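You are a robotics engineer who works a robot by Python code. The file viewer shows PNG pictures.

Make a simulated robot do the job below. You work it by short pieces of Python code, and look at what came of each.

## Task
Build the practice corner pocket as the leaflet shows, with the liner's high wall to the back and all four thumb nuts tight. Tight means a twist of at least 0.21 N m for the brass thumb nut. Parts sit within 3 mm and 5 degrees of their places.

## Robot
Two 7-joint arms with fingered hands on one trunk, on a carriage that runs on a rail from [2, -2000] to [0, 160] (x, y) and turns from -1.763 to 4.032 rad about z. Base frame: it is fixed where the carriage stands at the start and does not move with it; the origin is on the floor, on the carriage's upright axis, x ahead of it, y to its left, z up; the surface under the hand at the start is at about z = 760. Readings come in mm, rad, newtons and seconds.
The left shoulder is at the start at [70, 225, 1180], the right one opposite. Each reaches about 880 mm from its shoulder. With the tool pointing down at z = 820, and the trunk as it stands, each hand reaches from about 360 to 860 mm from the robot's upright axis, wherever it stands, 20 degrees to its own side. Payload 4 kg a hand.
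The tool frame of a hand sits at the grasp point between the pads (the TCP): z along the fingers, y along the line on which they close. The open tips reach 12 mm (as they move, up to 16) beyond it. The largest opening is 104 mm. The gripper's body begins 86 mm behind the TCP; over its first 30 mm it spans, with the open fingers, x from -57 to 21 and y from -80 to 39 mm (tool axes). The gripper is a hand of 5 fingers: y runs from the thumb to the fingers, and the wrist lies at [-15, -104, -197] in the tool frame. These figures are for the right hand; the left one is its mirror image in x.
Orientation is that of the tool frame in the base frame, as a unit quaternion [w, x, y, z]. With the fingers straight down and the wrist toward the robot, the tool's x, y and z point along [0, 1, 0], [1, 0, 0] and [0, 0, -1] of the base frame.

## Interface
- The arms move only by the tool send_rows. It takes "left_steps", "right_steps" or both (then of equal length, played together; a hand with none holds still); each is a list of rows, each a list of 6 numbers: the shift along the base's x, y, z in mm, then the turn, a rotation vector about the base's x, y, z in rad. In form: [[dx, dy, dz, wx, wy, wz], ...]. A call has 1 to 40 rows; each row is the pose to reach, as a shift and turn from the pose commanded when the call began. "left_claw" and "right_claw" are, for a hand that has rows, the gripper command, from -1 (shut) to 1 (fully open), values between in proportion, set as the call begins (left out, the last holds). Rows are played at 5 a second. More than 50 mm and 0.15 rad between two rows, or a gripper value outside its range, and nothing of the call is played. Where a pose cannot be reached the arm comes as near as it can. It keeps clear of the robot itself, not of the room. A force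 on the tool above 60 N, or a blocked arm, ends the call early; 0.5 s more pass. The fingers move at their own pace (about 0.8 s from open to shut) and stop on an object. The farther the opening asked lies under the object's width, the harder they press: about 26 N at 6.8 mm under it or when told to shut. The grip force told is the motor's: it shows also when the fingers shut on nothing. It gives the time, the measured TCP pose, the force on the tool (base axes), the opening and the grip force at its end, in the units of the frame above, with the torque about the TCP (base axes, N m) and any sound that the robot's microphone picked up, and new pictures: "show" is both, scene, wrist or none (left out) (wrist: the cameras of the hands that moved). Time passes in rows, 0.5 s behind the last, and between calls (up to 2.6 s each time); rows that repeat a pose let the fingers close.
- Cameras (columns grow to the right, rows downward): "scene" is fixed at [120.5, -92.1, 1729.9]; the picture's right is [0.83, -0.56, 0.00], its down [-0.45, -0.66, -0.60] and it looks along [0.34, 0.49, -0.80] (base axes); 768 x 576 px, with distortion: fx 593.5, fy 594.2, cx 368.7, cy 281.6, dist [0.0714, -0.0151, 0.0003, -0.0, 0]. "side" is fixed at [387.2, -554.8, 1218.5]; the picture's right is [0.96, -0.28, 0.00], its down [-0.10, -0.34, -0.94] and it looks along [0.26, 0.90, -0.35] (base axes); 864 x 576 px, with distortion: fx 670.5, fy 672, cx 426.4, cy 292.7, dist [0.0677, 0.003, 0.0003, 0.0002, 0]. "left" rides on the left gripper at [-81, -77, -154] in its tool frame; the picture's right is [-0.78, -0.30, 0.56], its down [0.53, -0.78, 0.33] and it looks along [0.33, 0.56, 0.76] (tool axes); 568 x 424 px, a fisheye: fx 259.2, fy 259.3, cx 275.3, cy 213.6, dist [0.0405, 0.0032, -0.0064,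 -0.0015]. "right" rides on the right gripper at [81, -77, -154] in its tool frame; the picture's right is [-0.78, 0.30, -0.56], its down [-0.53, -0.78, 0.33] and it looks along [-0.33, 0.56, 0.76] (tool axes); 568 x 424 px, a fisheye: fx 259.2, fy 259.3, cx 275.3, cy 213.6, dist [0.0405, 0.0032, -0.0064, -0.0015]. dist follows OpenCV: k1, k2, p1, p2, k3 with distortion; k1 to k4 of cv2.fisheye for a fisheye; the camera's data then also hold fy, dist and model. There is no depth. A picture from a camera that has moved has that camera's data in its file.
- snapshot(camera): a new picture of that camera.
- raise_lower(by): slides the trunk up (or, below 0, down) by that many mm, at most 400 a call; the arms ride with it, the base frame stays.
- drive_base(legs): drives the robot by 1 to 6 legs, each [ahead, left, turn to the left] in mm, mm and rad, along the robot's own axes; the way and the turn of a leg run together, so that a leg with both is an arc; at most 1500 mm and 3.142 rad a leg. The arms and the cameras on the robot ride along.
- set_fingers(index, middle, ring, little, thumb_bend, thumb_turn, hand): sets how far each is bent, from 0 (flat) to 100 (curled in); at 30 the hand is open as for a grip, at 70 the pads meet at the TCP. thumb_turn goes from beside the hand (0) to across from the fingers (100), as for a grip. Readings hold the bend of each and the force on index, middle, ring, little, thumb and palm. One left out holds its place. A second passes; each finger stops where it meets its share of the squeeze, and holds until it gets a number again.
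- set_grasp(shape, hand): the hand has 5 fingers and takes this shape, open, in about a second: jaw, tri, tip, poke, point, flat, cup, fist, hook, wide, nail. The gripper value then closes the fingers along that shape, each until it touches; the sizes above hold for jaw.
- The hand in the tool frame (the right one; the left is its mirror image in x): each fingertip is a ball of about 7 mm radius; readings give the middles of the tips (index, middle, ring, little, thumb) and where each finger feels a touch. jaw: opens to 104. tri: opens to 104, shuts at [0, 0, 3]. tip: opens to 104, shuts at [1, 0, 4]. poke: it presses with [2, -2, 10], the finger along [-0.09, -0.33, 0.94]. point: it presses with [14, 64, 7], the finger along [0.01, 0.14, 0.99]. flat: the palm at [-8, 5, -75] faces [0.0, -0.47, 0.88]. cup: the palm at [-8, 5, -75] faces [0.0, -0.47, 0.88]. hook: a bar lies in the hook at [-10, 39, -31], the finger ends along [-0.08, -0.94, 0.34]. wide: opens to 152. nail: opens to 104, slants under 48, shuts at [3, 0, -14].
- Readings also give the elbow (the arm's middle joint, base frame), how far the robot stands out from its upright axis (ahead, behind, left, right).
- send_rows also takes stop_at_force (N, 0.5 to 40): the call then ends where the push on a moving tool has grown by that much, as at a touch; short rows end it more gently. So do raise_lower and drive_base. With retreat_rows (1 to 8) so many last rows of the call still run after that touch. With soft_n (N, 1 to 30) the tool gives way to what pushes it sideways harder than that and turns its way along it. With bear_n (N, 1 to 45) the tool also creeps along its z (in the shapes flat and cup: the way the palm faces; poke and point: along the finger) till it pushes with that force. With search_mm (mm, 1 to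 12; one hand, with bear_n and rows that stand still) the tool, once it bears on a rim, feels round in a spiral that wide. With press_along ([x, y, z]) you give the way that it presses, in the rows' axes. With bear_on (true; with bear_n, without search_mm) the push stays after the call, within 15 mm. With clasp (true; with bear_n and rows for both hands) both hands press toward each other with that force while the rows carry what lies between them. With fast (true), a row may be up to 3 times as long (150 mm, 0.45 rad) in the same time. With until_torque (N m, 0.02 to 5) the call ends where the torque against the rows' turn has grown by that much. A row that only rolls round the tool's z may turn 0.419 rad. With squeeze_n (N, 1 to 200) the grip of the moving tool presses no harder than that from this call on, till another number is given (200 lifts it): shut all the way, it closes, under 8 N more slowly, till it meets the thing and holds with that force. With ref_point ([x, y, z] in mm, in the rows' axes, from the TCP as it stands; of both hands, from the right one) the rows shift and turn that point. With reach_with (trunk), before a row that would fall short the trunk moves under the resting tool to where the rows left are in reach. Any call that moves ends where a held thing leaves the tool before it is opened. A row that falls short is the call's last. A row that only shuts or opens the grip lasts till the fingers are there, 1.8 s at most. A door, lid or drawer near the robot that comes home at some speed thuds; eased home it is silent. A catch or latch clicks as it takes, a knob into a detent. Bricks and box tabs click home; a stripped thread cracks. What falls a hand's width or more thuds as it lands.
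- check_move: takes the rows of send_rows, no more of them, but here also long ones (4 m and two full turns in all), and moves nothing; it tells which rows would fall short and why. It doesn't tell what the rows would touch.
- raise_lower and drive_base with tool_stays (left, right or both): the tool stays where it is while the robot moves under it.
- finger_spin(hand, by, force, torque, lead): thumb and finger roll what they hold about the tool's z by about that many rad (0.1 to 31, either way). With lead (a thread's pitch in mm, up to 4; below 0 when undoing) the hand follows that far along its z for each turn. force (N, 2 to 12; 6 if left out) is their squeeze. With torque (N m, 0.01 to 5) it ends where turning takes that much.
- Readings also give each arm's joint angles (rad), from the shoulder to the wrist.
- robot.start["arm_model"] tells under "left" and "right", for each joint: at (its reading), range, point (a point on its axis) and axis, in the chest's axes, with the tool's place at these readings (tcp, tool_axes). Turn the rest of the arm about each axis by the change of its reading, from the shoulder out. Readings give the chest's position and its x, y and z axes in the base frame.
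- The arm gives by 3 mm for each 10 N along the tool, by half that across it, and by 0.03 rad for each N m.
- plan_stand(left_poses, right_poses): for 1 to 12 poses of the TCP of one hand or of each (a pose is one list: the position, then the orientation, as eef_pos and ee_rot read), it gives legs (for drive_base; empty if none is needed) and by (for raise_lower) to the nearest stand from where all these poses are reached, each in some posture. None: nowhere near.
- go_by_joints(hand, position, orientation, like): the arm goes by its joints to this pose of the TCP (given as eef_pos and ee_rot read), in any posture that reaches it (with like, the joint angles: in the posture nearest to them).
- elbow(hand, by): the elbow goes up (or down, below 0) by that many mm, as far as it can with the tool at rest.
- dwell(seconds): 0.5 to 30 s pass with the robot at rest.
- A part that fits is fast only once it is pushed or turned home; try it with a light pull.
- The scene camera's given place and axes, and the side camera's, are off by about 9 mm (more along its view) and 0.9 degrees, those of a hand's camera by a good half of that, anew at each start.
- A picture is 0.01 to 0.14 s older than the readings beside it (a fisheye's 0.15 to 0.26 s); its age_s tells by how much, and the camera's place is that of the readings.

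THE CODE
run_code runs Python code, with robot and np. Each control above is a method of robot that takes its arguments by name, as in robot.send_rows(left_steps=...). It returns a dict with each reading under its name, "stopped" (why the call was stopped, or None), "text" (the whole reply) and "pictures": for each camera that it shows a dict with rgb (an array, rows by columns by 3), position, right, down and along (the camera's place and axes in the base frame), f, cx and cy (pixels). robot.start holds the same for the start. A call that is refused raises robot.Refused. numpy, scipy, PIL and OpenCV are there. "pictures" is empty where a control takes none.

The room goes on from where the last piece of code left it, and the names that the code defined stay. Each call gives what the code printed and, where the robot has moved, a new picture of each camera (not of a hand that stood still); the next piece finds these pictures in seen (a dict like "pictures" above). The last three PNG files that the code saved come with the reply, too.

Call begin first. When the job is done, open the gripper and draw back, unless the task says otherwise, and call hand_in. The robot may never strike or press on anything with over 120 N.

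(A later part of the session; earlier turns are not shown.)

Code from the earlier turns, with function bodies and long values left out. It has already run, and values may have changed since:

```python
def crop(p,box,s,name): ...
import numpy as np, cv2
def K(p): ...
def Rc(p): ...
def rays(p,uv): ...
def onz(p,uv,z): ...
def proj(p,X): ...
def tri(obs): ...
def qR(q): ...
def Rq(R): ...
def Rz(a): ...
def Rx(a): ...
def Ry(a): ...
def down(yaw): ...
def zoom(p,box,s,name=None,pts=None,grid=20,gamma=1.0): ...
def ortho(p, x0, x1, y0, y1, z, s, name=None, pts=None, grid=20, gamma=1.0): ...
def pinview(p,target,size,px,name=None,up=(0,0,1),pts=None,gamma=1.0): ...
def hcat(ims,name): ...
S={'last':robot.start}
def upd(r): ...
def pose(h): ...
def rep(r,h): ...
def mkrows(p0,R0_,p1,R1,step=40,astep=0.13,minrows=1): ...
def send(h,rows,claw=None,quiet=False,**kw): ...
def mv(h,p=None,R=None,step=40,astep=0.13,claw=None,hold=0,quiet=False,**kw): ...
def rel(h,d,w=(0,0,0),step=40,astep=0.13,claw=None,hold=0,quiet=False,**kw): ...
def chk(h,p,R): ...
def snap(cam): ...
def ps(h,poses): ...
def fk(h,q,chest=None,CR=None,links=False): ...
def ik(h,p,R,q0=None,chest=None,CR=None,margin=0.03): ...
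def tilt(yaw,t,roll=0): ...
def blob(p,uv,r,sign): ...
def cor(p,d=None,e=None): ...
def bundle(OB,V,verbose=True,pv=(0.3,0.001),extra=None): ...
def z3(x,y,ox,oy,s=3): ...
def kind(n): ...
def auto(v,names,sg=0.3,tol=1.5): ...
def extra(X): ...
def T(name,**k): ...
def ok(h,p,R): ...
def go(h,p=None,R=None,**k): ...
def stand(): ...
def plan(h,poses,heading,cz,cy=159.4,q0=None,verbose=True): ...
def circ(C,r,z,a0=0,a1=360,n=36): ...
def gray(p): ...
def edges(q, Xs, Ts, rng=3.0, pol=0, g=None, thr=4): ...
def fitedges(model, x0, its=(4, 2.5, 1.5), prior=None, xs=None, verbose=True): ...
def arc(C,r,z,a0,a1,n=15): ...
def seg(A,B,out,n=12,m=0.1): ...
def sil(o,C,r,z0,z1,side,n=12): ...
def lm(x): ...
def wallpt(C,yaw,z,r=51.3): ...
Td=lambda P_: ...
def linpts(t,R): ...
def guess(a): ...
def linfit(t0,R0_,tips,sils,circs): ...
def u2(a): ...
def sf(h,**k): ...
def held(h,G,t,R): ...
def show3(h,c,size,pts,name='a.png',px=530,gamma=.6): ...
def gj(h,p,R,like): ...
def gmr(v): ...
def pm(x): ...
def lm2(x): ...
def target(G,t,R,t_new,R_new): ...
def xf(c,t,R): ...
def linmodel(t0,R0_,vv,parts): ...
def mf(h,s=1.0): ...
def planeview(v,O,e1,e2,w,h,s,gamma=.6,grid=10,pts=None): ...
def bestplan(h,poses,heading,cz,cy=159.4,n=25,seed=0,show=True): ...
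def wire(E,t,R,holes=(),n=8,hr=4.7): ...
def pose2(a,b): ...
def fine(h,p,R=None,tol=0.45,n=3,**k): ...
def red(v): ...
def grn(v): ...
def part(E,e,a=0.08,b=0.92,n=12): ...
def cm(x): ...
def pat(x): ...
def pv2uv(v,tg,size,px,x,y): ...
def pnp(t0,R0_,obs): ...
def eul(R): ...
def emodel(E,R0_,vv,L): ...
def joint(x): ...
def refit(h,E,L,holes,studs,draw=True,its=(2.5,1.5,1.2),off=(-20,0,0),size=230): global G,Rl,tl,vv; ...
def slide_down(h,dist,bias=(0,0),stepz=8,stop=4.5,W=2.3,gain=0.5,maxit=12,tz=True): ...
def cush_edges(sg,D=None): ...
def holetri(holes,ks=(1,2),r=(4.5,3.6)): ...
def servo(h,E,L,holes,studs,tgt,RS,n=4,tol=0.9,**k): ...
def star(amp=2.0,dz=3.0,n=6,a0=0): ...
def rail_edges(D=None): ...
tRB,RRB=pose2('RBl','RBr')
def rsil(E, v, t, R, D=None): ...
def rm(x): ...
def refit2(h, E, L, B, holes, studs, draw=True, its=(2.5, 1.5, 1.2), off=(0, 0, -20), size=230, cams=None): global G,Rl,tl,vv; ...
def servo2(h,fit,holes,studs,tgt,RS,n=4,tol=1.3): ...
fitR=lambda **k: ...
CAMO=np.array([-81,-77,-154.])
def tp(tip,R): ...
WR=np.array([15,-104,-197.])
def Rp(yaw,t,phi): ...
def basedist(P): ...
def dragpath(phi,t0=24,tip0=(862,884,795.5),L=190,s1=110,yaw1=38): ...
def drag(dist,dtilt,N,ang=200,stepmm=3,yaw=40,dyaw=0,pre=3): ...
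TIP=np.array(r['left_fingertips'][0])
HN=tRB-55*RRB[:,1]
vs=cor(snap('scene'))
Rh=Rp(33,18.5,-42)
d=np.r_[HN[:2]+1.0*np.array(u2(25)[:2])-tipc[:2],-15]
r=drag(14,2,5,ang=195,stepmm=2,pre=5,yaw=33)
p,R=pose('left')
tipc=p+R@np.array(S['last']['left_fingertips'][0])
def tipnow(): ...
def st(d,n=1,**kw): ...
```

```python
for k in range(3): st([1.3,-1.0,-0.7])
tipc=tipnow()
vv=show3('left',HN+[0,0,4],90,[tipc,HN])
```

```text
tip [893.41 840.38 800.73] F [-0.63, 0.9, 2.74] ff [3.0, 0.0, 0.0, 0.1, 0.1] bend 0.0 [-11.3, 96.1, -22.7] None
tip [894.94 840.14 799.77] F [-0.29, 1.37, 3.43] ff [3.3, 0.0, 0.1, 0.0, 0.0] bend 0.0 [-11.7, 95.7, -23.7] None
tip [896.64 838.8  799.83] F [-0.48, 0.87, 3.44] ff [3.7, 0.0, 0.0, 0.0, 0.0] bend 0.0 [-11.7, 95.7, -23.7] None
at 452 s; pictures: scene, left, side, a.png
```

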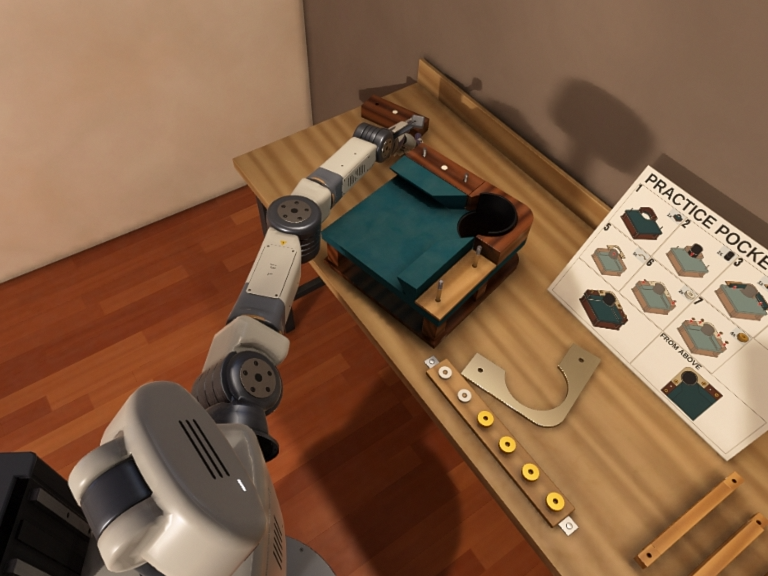

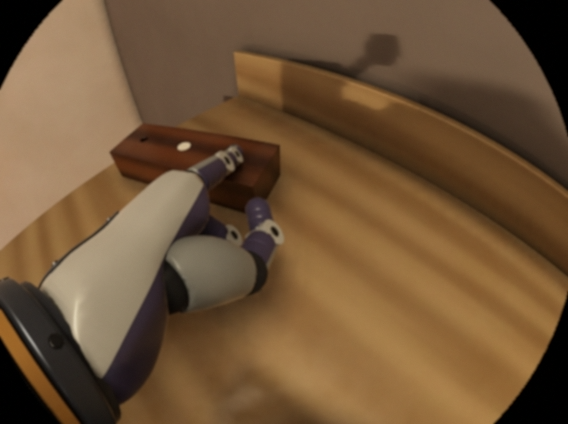

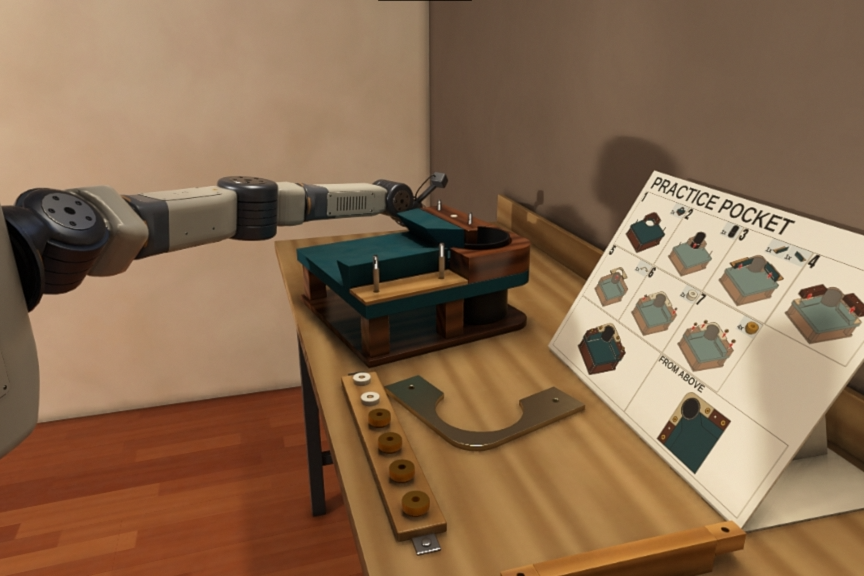

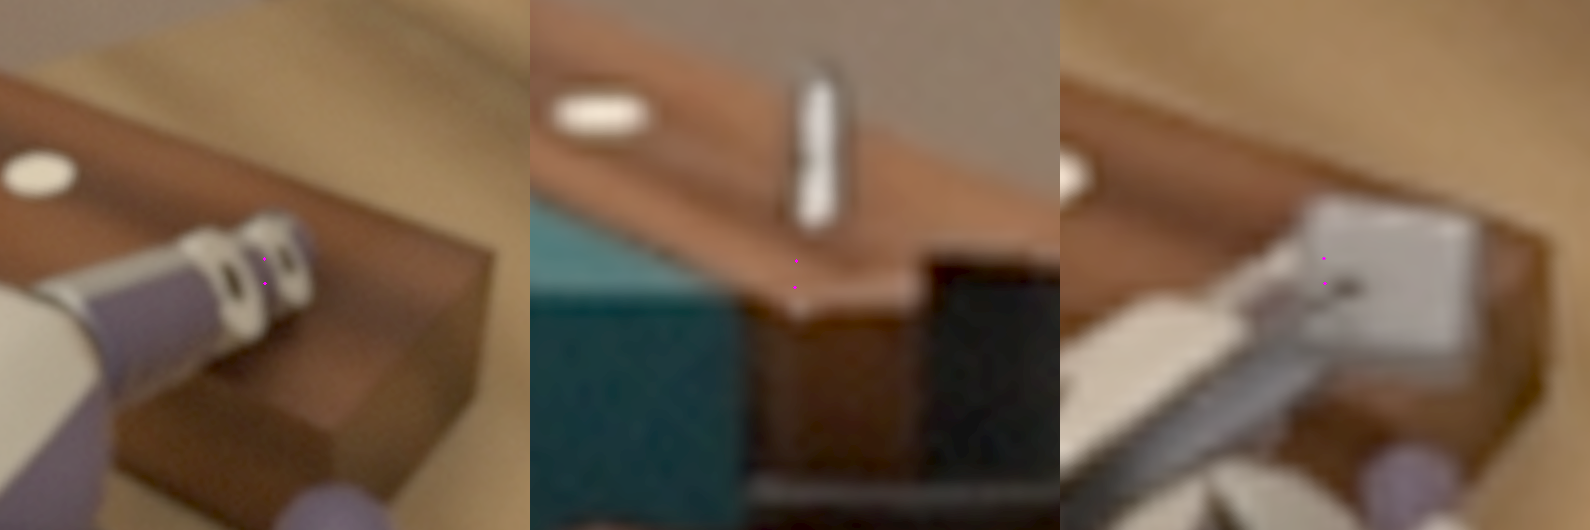

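```python
st([0.6,-0.8,-2]); 
for k in range(6): st([-1.9,-0.6,0])
tipc=tipnow()
vv=show3('left',HN+[0,0,4],120,[tipc,HN])
```

```text
tip [898.36 840.2  799.79] F [-1.26, 1.32, 4.48] ff [5.1, 0.1, 0.0, 0.0, 0.1] bend 0.0 [-12.9, 97.4, -24.3] None
tip [896.98 838.87 800.  ] F [0.36, 1.81, 4.16] ff [5.0, 0.1, 0.0, 0.0, 0.0] bend 0.0 [-12.9, 97.4, -24.3] None
tip [895.73 835.62 801.08] F [1.24, 2.05, 4.28] ff [5.3, 0.0, 0.1, 0.0, 0.1] bend 0.0 [-15.0, 96.8, -25.9] None
tip [895.26 833.99 801.8 ] F [1.64, 1.34, 4.47] ff [5.1, 0.0, 0.0, 0.1, 0.1] bend 0.0 [-15.0, 96.8, -25.9] None
tip [891.69 834.32 800.96] F [1.66, 0.84, 4.23] ff [5.1, 0.0, 0.0, 0.1, 0.0] bend 0.0 [-15.3, 97.5, -25.6] None
tip [891.63 833.54 801.14] F [1.73, 0.97, 4.34] ff [4.6, 0.1, 0.1, 0.0, 0.1] bend 0.0 [-15.3, 97.5, -25.6] None
tip [888.38 832.89 802.33] F [1.49, 1.21, 4.59] ff [4.7, 0.0, 0.0, 0.0, 0.1] bend 0.0 [-15.3, 97.5, -25.6] None
at 457 s; pictures: scene, left, side, a.png
```

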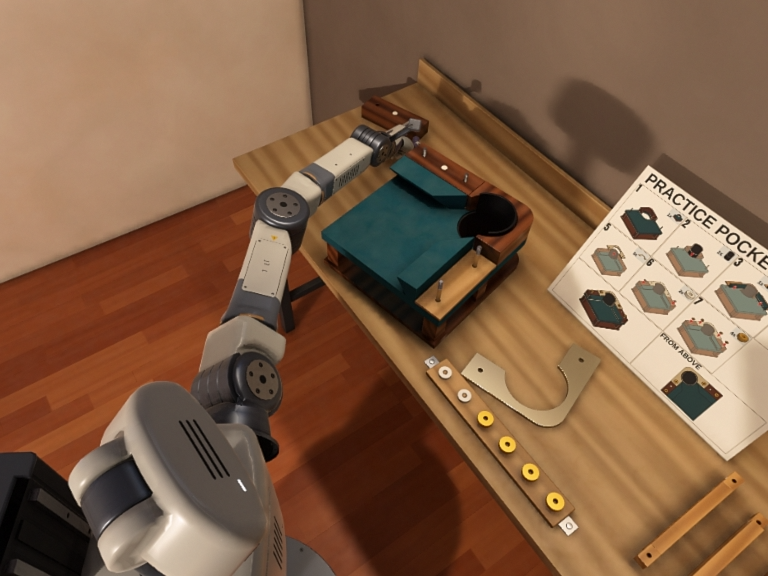

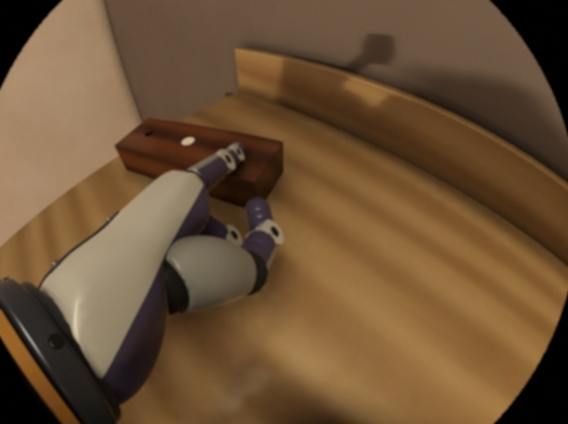

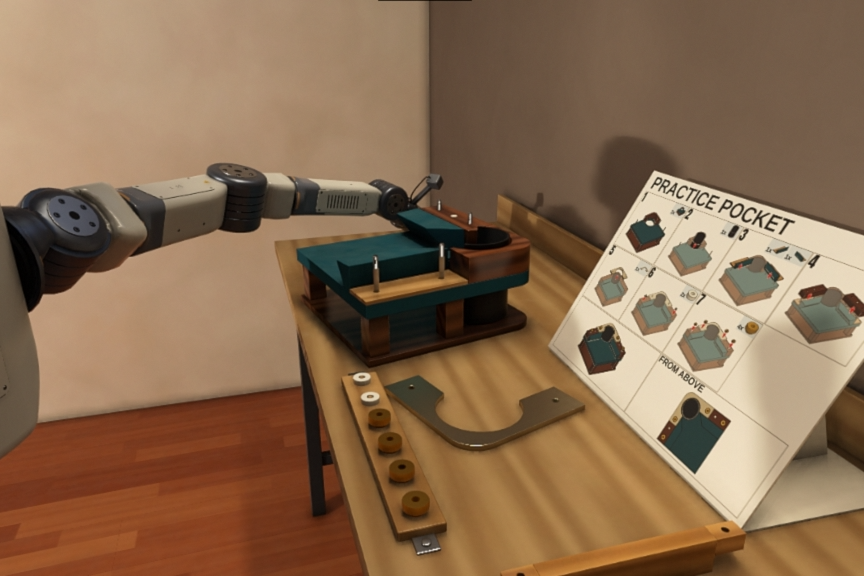

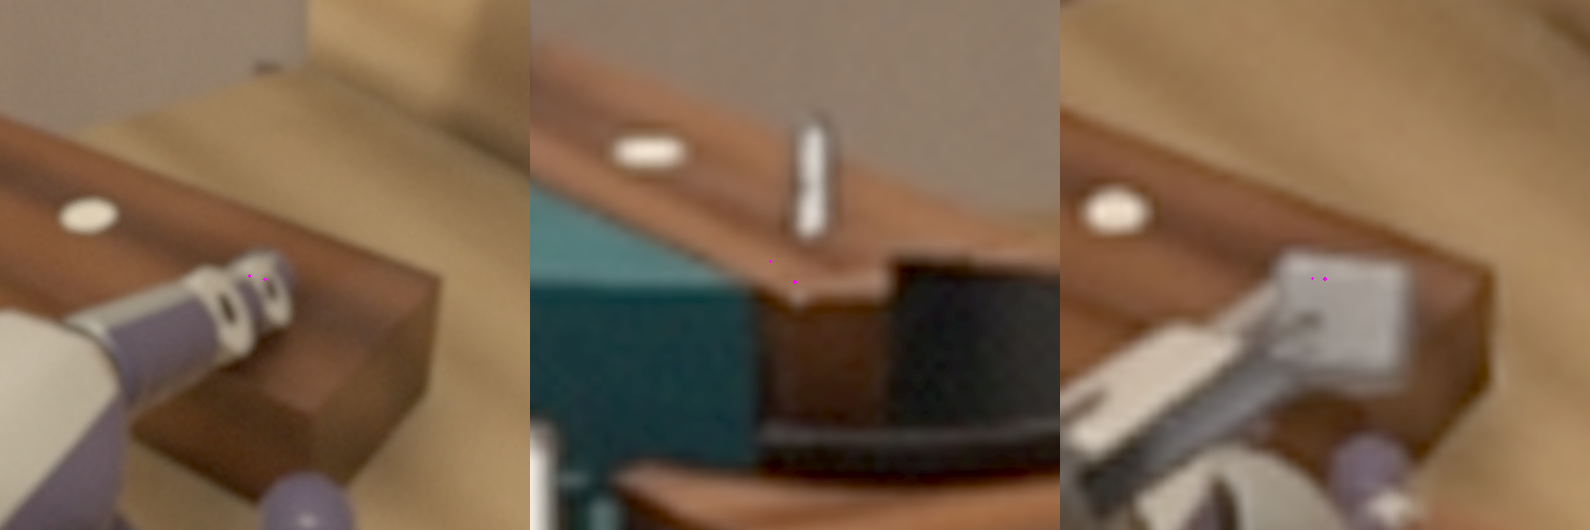

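```python
def railB(v,t0,a0,z=795.5):
    d=onz(v,blob(v,proj(v,np.array([[t0[0],t0[1],z]]))[0],4.5,1),z); u=np.r_[u2(a0)[:2],0]
    f=onz(v,blob(v,proj(v,(d+55*u)[None])[0],3,-1),z); e=f-d
    return d,np.degrees(np.arctan2(e[1],e[0])),np.linalg.norm(e)
print(railB(vs,tRB,110)); print(railB(vv[2],tRB,110))
hcat([planeview(v,np.r_[tRB[:2],795.5],260,600) if False else pinview(v,tRB,240,600) for v in (vs,vv[2])],'a.png')
```

```text
(array([877.31, 888.5 , 795.5 ]), np.float64(111.1171233471152), np.float64(54.53548659715413))
(array([874.87, 887.69, 795.5 ]), np.float64(109.5256111547231), np.float64(54.866557229307475))
at 457 s; pictures: a.png
```

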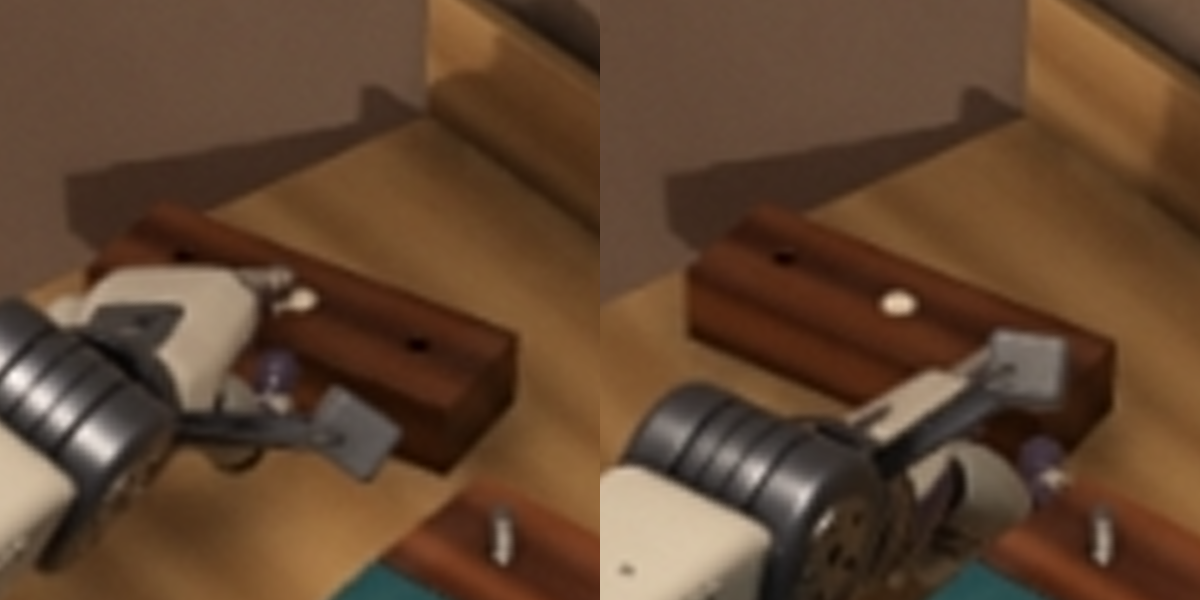

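```python
r=rel('left',[-8,-5,35],step=8,hold=2); print(r['left_fingertips'][0],r['left_bend'])
r=upd(robot.set_grasp(shape='point',hand='left')); print(r['left_fingertips'],r['left_bend'])
r=upd(robot.dwell(seconds=0.5)); print(r['left_fingertips'],r['left_bend'])
TIP=np.array(r['left_fingertips'][0]); AX=(TIP-WR)/np.linalg.norm(TIP-WR)
vs=cor(snap('scene')); d,a,L=railB(vs,[875,888],109.5); HN=d-55*np.r_[u2(a)[:2],0]; print(d,a,HN)
q0=np.array(S['last']['left_joint angles'])
for yaw in (31,34):
  for t in (21,25):
    for phi in (-25,-35,-45):
        p,R=tp(np.r_[HN[:2],799],Rp(yaw,t,phi)); o=plan('left',[(p,R)],-0.569,985,q0=q0,verbose=False)[0]
        L=fk('left',o[0],np.array([0,159.4,985]),Rz(np.degrees(-.569)),True)[2]; fa=np.linspace(L[3],L[5],12)
        print(yaw,t,phi,'err %.1f'%o[1],'q4 %.2f'%o[0][3],'fore %.0f'%basedist(fa).min(),'cam',(p+R@CAMO).round(),'%.0f'%basedist([p+R@CAMO])[0],'thumbk',(p+R@[-15,-15,-25]).round(),'littlek',(p+R@[46,20,-35]).round(),'midk',(p+R@[10,35,-20]).round(),'thumbtip',(p+R@np.array(r['left_fingertips'][4])).round())
print('bench left edge',[onz(vs,np.array(uv,float),761) for uv in ((236,159),(330,119),(416,84))])
```

```text
t=458.3 left p=[834.7 743.2 796.2] yaw,ry,rx=[ 59.69  -3.91 -34.95] F=[ 0.5 -0.2  1.3] T=[ 0.    0.02 -0.01] w=49.8 g=0.1 ff=[0.0, 0.1, 0.0, 0.1, 0.0, 0.0] stop=None
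   > left joints allow a turn about the tool's z of: [0.175, -0.524]
[-12.1, 95.6, -22.8] [0.0, 100.0, 100.0, 100.0, 99.0, 87.0]
[[-13.4, 63.4, 0.6], [9.7, -6.6, -58.0], [25.5, -10.0, -62.8], [36.9, -10.2, -66.7], [-18.0, 31.3, -27.1]] [29.0, 100.0, 100.0, 100.0, 99.0, 87.0]
[[-13.4, 63.4, 0.6], [9.7, -6.6, -58.0], [25.5, -10.0, -62.8], [36.9, -10.2, -66.7], [-18.0, 31.3, -27.1]] [29.0, 100.0, 100.0, 100.0, 99.0, 87.0]
[874.92 888.14 795.5 ] 109.69556384223765 [893.46 836.35 795.5 ]
31 21 -25 err 4.3 q4 0.12 fore 75 cam [782. 697. 927.] 42 thumbk [834. 779. 803.] littlek [812. 846. 798.] midk [852. 832. 802.] thumbtip [864. 811. 817.]
31 21 -35 err 4.3 q4 0.12 fore 75 cam [785. 706. 939.] 57 thumbk [839. 775. 808.] littlek [812. 839. 792.] midk [852. 829. 800.] thumbtip [865. 812. 819.]
31 21 -45 err 4.3 q4 0.12 fore 75 cam [786. 718. 950.] 72 thumbk [844. 772. 813.] littlek [813. 831. 788.] midk [853. 826. 799.] thumbtip [866. 812. 821.]
31 25 -25 err 0.0 q4 0.23 fore 71 cam [775. 692. 915.] 33 thumbk [834. 779. 797.] littlek [813. 846. 794.] midk [851. 832. 799.] thumbtip [863. 811. 815.]
31 25 -35 err 0.0 q4 0.23 fore 71 cam [777. 702. 927.] 47 thumbk [839. 775. 802.] littlek [813. 839. 788.] midk [852. 829. 797.] thumbtip [864. 811. 816.]
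31 25 -45 err 0.0 q4 0.23 fore 71 cam [778. 713. 938.] 62 thumbk [843. 772. 808.] littlek [814. 831. 783.] midk [853. 826. 796.] thumbtip [865. 811. 818.]
34 21 -25 err 1.8 q4 0.12 fore 67 cam [790. 691. 927.] 37 thumbk [838. 776. 803.] littlek [812. 842. 798.] midk [852. 830. 802.] thumbtip [866. 810. 817.]
34 21 -35 err 1.8 q4 0.12 fore 67 cam [792. 701. 939.] 53 thumbk [842. 772. 808.] littlek [812. 835. 792.] midk [852. 827. 800.] thumbtip [867. 810. 819.]
34 21 -45 err 1.9 q4 0.12 fore 67 cam [793. 712. 950.] 69 thumbk [847. 770. 813.] littlek [813. 827. 788.] midk [853. 824. 799.] thumbtip [867. 811. 821.]
34 25 -25 err 0.0 q4 0.34 fore 69 cam [782. 686. 915.] 27 thumbk [837. 776. 797.] littlek [812. 842. 794.] midk [852. 830. 799.] thumbtip [865. 809. 815.]
34 25 -35 err 0.0 q4 0.34 fore 69 cam [784. 696. 927.] 41 thumbk [842. 772. 802.] littlek [813. 835. 788.] midk [852. 827. 797.] thumbtip [865. 809. 816.]
34 25 -45 err 0.0 q4 0.34 fore 69 cam [784. 707. 938.] 57 thumbk [846. 769. 808.] littlek [814. 827. 783.] midk [853. 824. 796.] thumbtip [866. 810. 818.]
bench left edge [array([476.53, 989.57, 761.  ]), array([747.64, 994.49, 761.  ]), array([1022.86,  991.61,  761.  ])]
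at 460 s; pictures: scene, left, side
```

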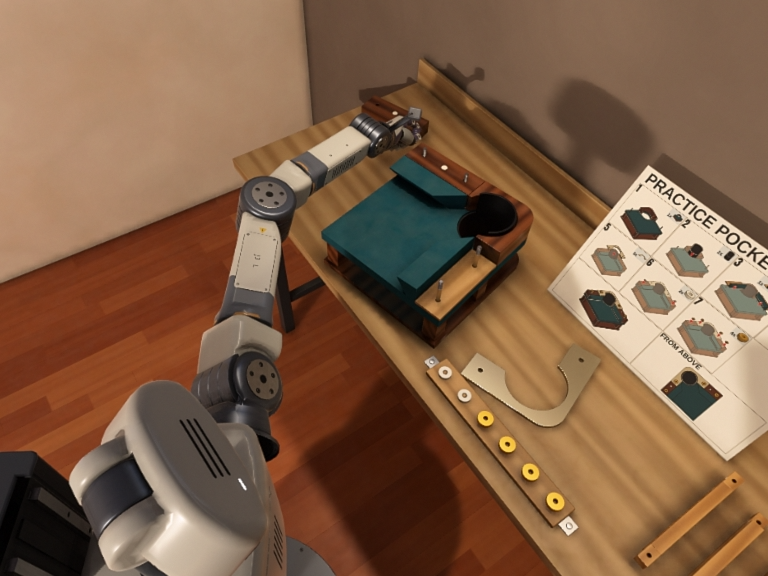

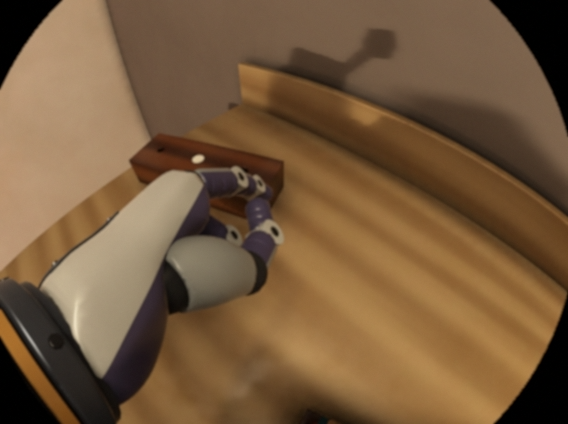

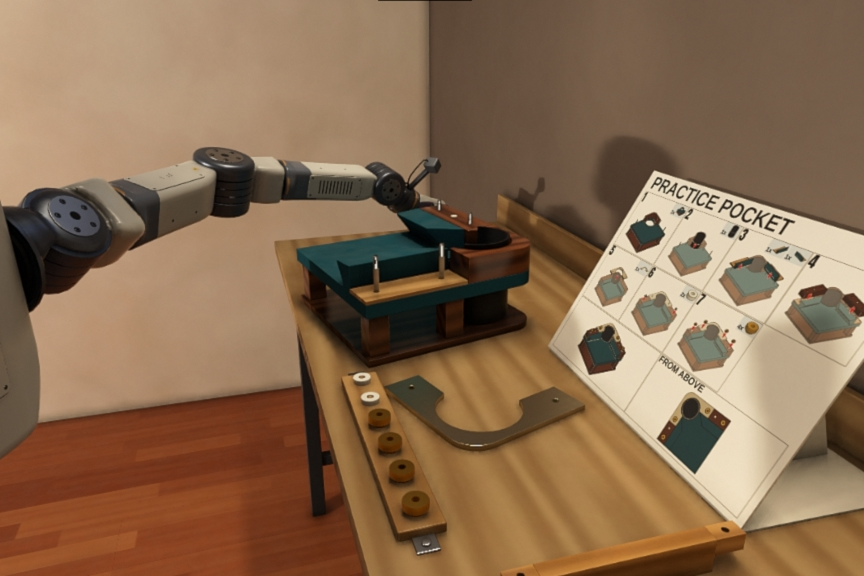

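```python
Rh=Rp(33,24,-37)
p,R=tp(np.r_[HN[:2]+[0.5,0.8],812],Rh); r=go('left',p,R,step=8,astep=.04,hold=3,stop_at_force=4); print(r['left_joint angles'],tipnow())
tipc=tipnow(); vv=show3('left',HN+[0,0,8],90,[tipc,HN],name='b.png')
d=np.r_[HN[:2]+[0.5,0.8]-tipc[:2],-15]
r=rel('left',d,step=2,stop_at_force=2.5); print(tipnow(),r.get('left_touch'),r['left_fingertips'][0])
tipc=tipnow(); vv=show3('left',HN+[0,0,8],90,[tipc,HN])
```

```text
t=462.6 left p=[854.5 792.3 792.8] yaw,ry,rx=[ 59.98 -12.17 -32.99] F=[ 0.9 -0.2 -0.2] T=[ 0.01  0.03 -0.02] w=95.9 g=0.0 ff=[0.0, 0.0, 0.0, 0.0, 0.1, 0.0] stop=None
   > left joints allow a turn about the tool's z of: [0.0, -0.175]
[0.984, 1.363, -0.826, 0.265, 1.484, -0.494, 0.553] [894.   837.83 813.87]
t=465.0 left p=[853.7 791.7 778.8] yaw,ry,rx=[ 59.87 -12.19 -32.97] F=[ 0.4 -0.4  1.7] T=[ 0.08 -0.03 -0.01] w=0.0 g=0.1 ff=[1.0, 0.0, 0.0, 0.0, 0.0, 0.0] stop=stopped in row 8 (left hand): the force on the tool changed by as much as was asked; the commanded pose now lies on the row's line, as far along as the tool got
   > left joints allow a turn about the tool's z of: [0.0, 0.0]
   > stopped in row 8 (left hand): the force on the tool changed by as much as was asked; the commanded pose now lies on the row's line, as far along as the tool got
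[894.14 837.35 799.96] [[-11.9, 63.9, 4.4], None, None, None, None] [-14.5, 62.9, -0.2]
at 465 s; pictures: scene, left, side, b.png, a.png
```

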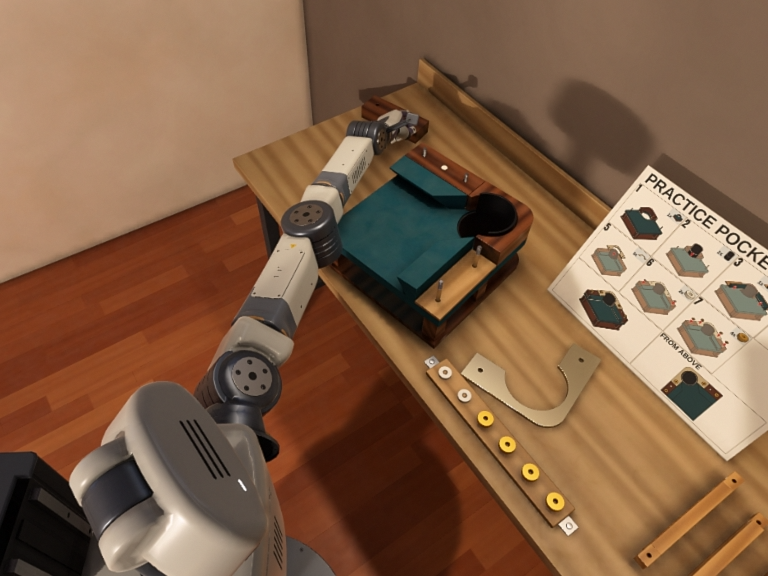

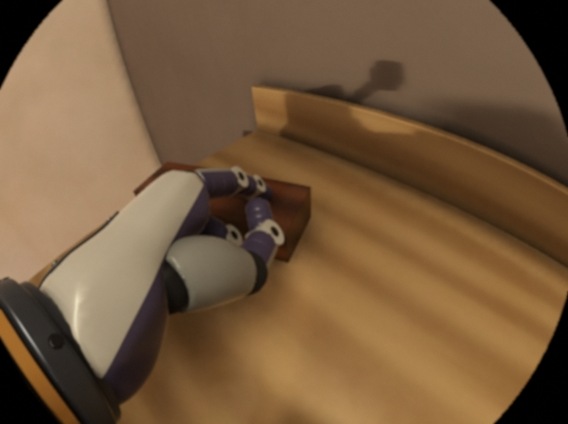

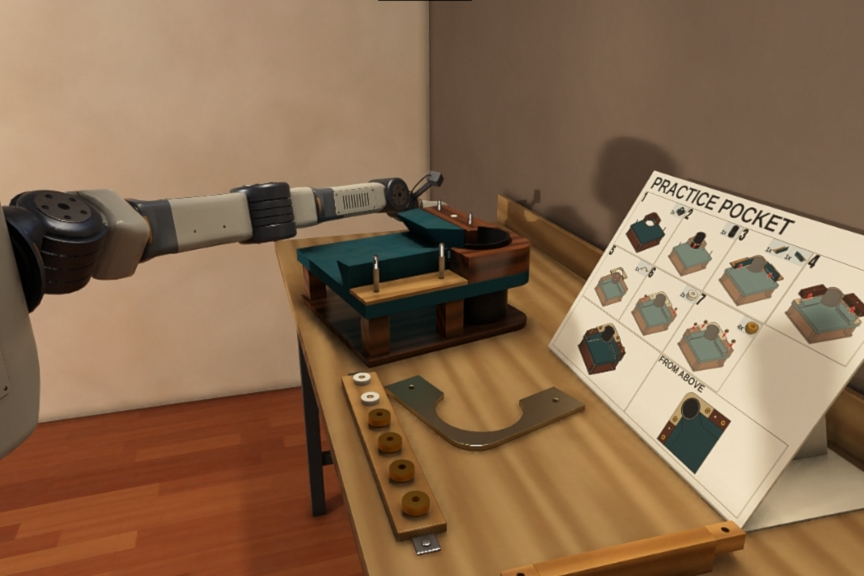

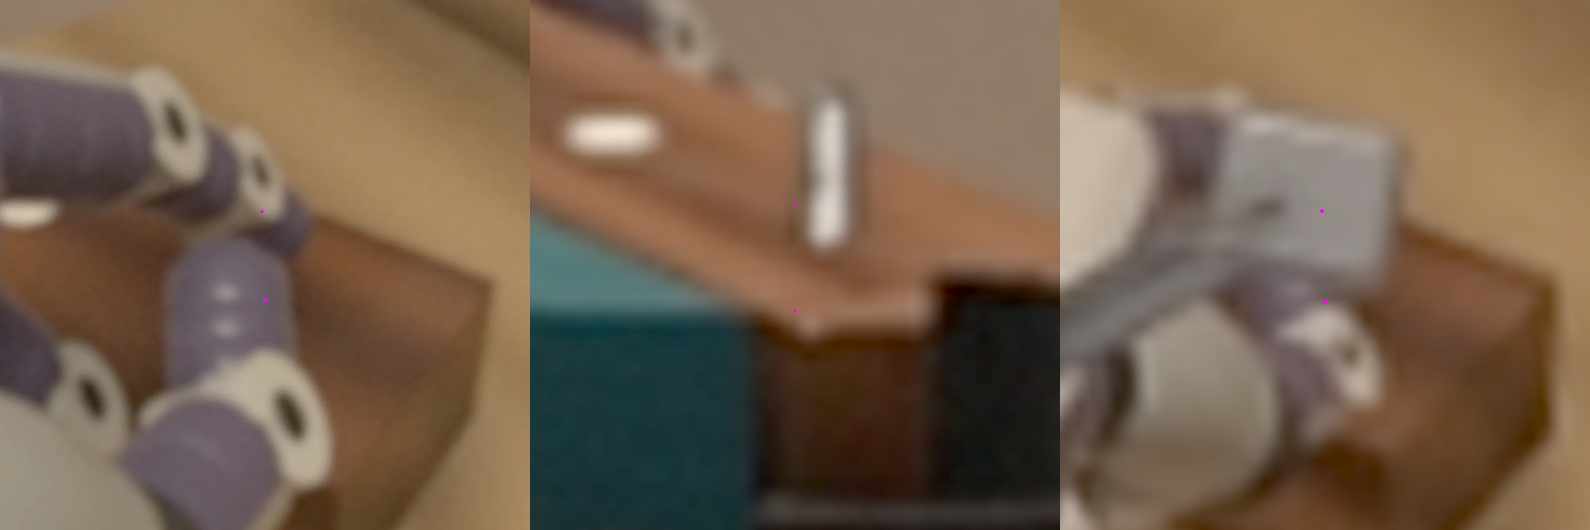

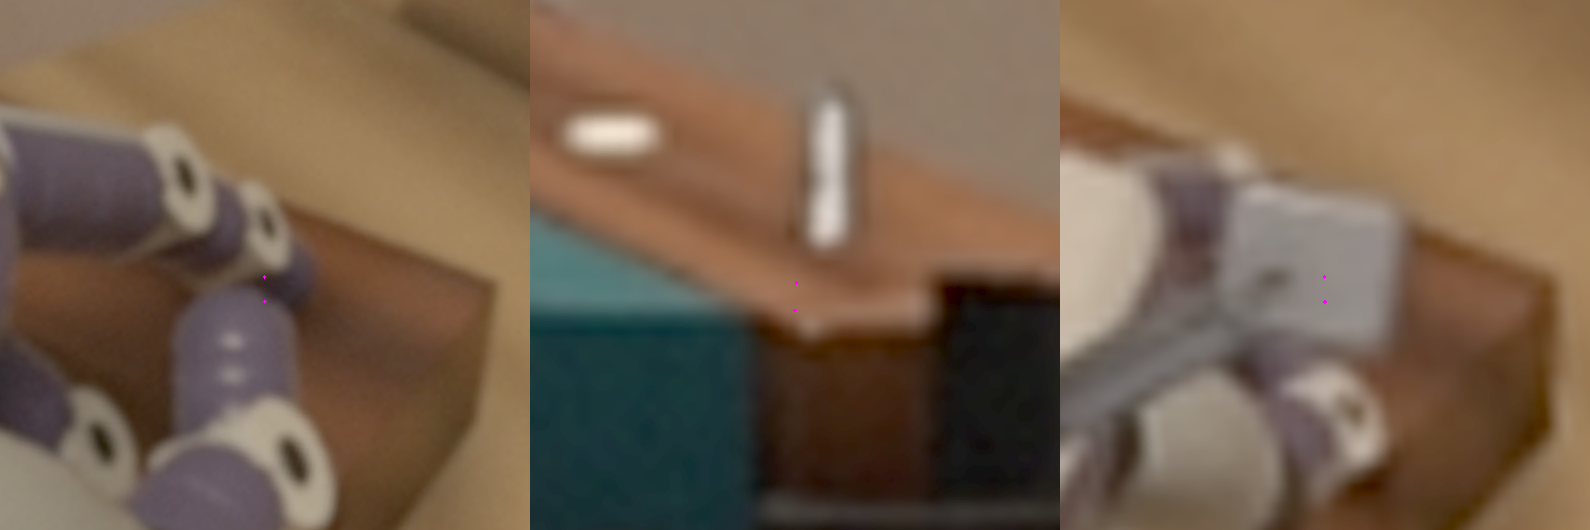

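```python
print(S['last']['left_elbow'],basedist([np.array(S['last']['left_elbow'])]))
st([0,0,-2.5])
for k in range(5): st([-2.4,-0.6,0])
vs=cor(snap('scene')); print(railB(vs,[873,888],108))
```

```text
[432.8, 535.4, 943.1] [106.37]
tip [895.24 837.41 800.33] F [-1.25, -0.8, 2.82] ff [3.4, 0.1, 0.0, 0.0, 0.1] bend 28.0 [-14.5, 62.9, -0.2] None
tip [891.17 837.21 798.78] F [1.39, -0.22, 2.99] ff [3.5, 0.0, 0.1, 0.1, 0.0] bend 28.0 [-13.9, 63.8, -0.3] None
tip [891.24 836.37 801.07] F [1.57, -0.02, 3.51] ff [4.3, 0.0, 0.0, 0.0, 0.0] bend 28.0 [-14.5, 64.3, 0.0] None
tip [886.54 835.17 801.32] F [2.3, 0.43, 4.24] ff [4.8, 0.1, 0.0, 0.0, 0.0] bend 29.0 [-14.0, 62.3, -0.4] None
tip [884.8  832.61 800.99] F [1.88, 0.65, 3.85] ff [5.0, 0.0, 0.0, 0.0, 0.0] bend 28.0 [-14.4, 62.5, -0.2] None
tip [882.38 833.71 801.32] F [1.49, 0.36, 4.19] ff [4.3, 0.0, 0.0, 0.1, 0.0] bend 29.0 [-14.4, 62.5, -0.2] None
(array([868.06, 887.24, 795.5 ]), np.float64(103.27982323931415), np.float64(52.9497468031647))
at 471 s; pictures: scene, left, side
```

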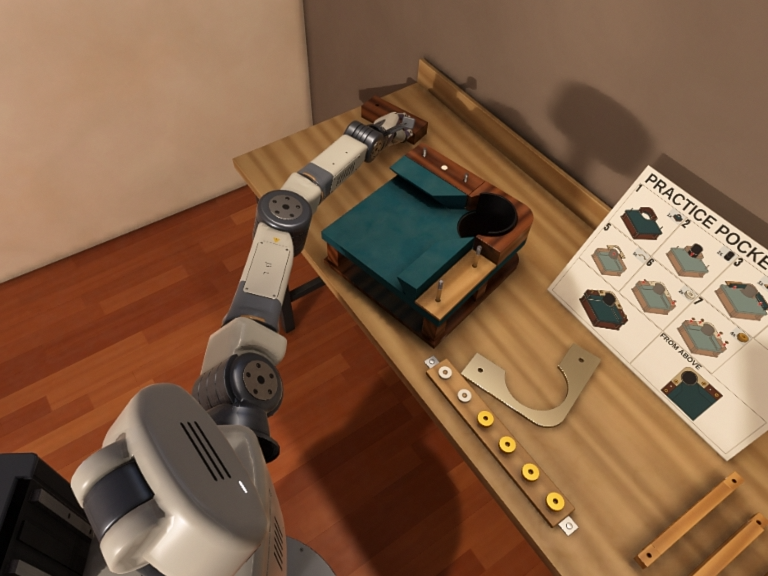

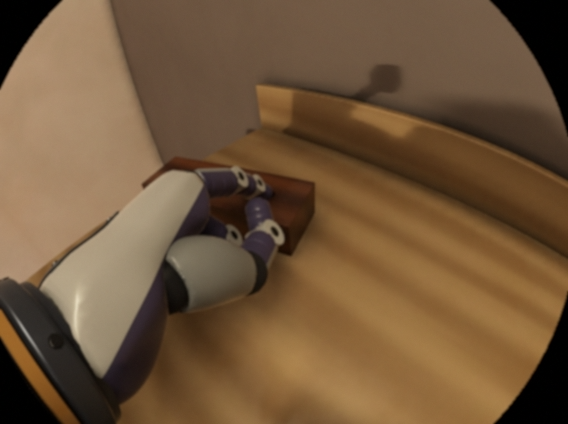

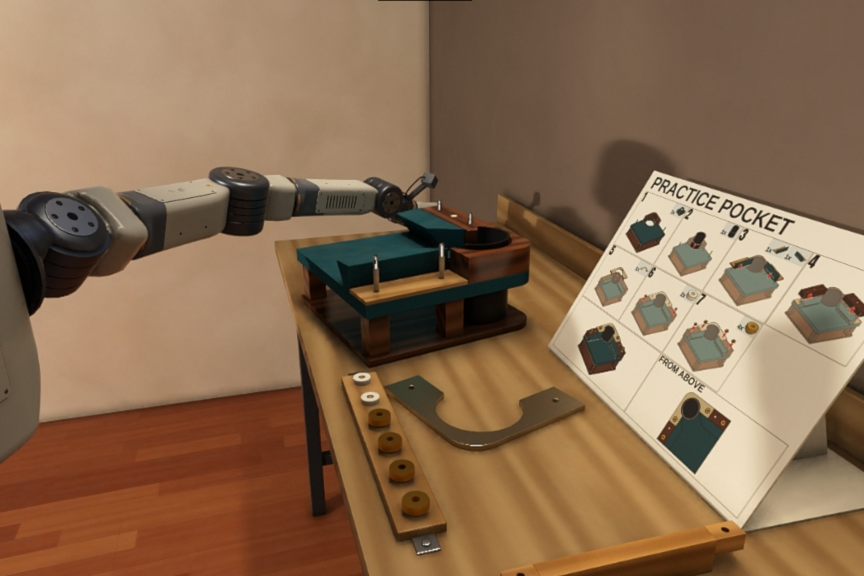

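```python
def railpts(c,a,z=795.5):
    u=np.r_[u2(a)[:2],0]; v=np.r_[u2(a-90)[:2],0]; c=np.array([c[0],c[1],z])
    return [c+s*84.7*u+t*28*v for s in(-1,1) for t in (-1,1)]+[c-84.7*u+t*28*v-[0,0,35] for t in(-1,1)]+[c,c+55*u,c-55*u]
vl=cor(snap('left'))
hcat([pinview(v,np.r_[865,870,790],230,790,pts=railpts([874.9,888.1],109.7),gamma=.6) for v in (vl,vs)],'a.png')
```

```text
at 471 s; pictures: a.png
```

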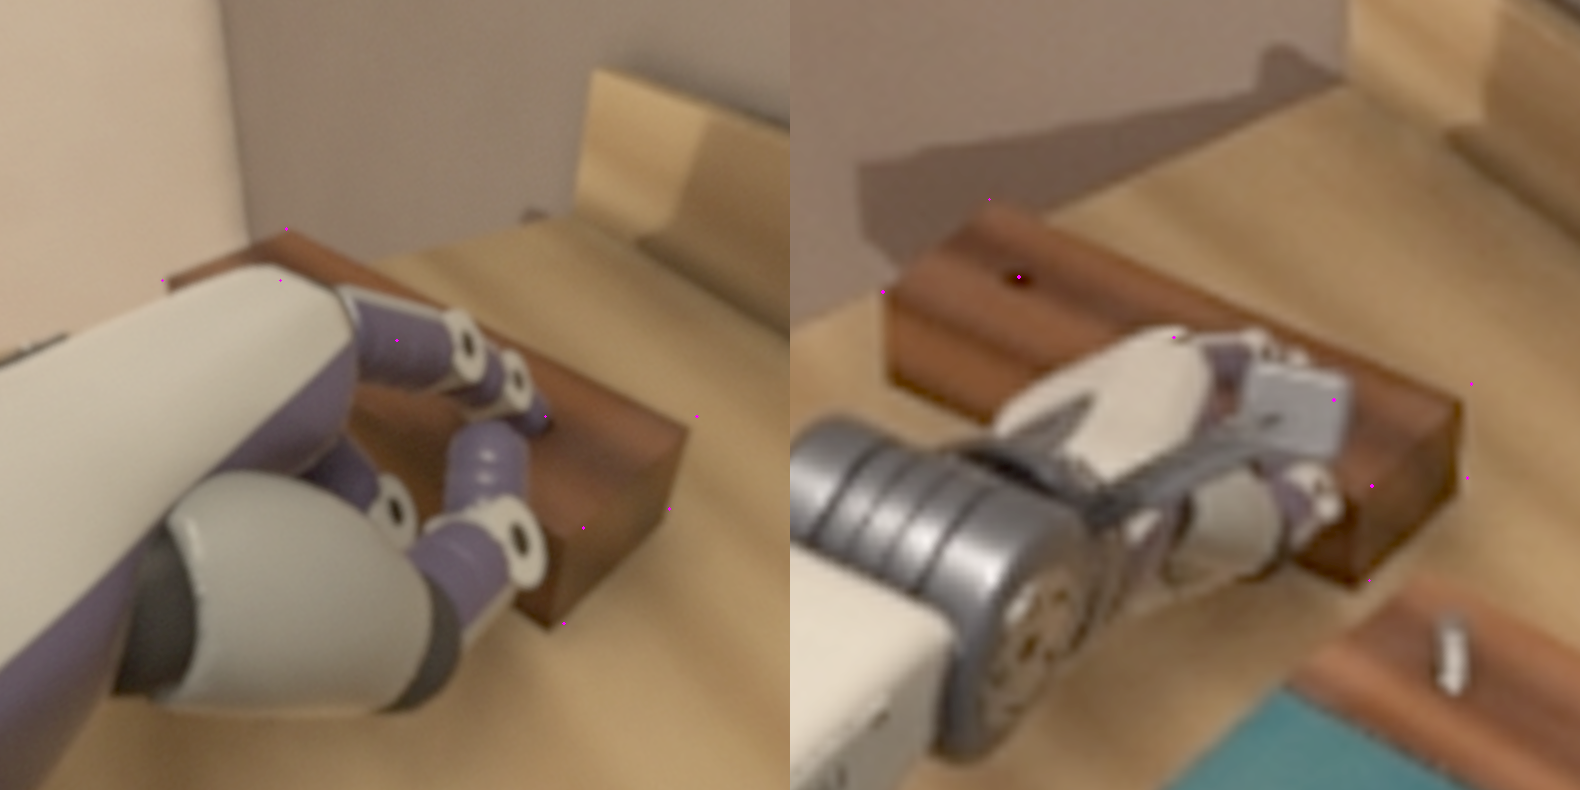

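```python
st([2.5,0.3,0.5]); st([2.5,0.3,0]); st([1,0,-3]); st([0,0,-2])
for k in range(5): st([-2.4,-0.6,0])
vs=cor(snap('scene')); vl=cor(snap('left'))
hcat([pinview(v,np.r_[865,870,790],230,790,pts=railpts([874.9,888.1],109.7),gamma=.6) for v in (vl,vs)],'a.png')
```

```text
tip [882.87 834.64 801.25] F [0.3, 0.23, 4.92] ff [4.7, 0.0, 0.0, 0.0, 0.1] bend 30.0 [-13.1, 61.5, -0.2] None
tip [886.48 833.17 799.82] F [-0.53, -0.02, 4.77] ff [3.5, 0.0, 0.0, 0.0, 0.0] bend 30.0 [-12.7, 61.2, 0.9] None
tip [888.22 836.73 801.13] F [-1.2, -0.67, 5.2] ff [5.5, 0.0, 0.0, 0.0, 0.0] bend 28.0 [-13.8, 64.2, -1.0] None
tip [888.7  835.26 799.36] F [-1.52, -2.19, 7.37] ff [7.6, 0.0, 0.0, 0.0, 0.0] bend 28.0 [-13.9, 63.0, 0.5] None
tip [887.49 834.42 800.35] F [2.47, -0.69, 6.69] ff [6.6, 0.0, 0.0, 0.1, 0.0] bend 27.0 [-15.5, 65.0, -2.0] None
tip [883.74 834.49 800.87] F [2.96, 0.02, 6.91] ff [8.1, 0.0, 0.0, 0.0, 0.1] bend 27.0 [-13.7, 64.1, -1.9] None
tip [880.98 832.52 800.47] F [3.39, 1.25, 8.16] ff [9.0, 0.0, 0.0, 0.0, 0.0] bend 28.0 [-14.0, 63.1, -0.5] None
tip [879.71 833.23 799.35] F [3.79, 1.26, 8.65] ff [9.7, 0.0, 0.1, 0.0, 0.0] bend 29.0 [-13.7, 62.9, 0.1] None
tip [876.48 830.35 799.94] F [3.75, 0.67, 8.05] ff [9.1, 0.1, 0.1, 0.0, 0.0] bend 29.0 [-14.1, 62.4, -0.1] None
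at 479 s; pictures: scene, left, side, a.png
```

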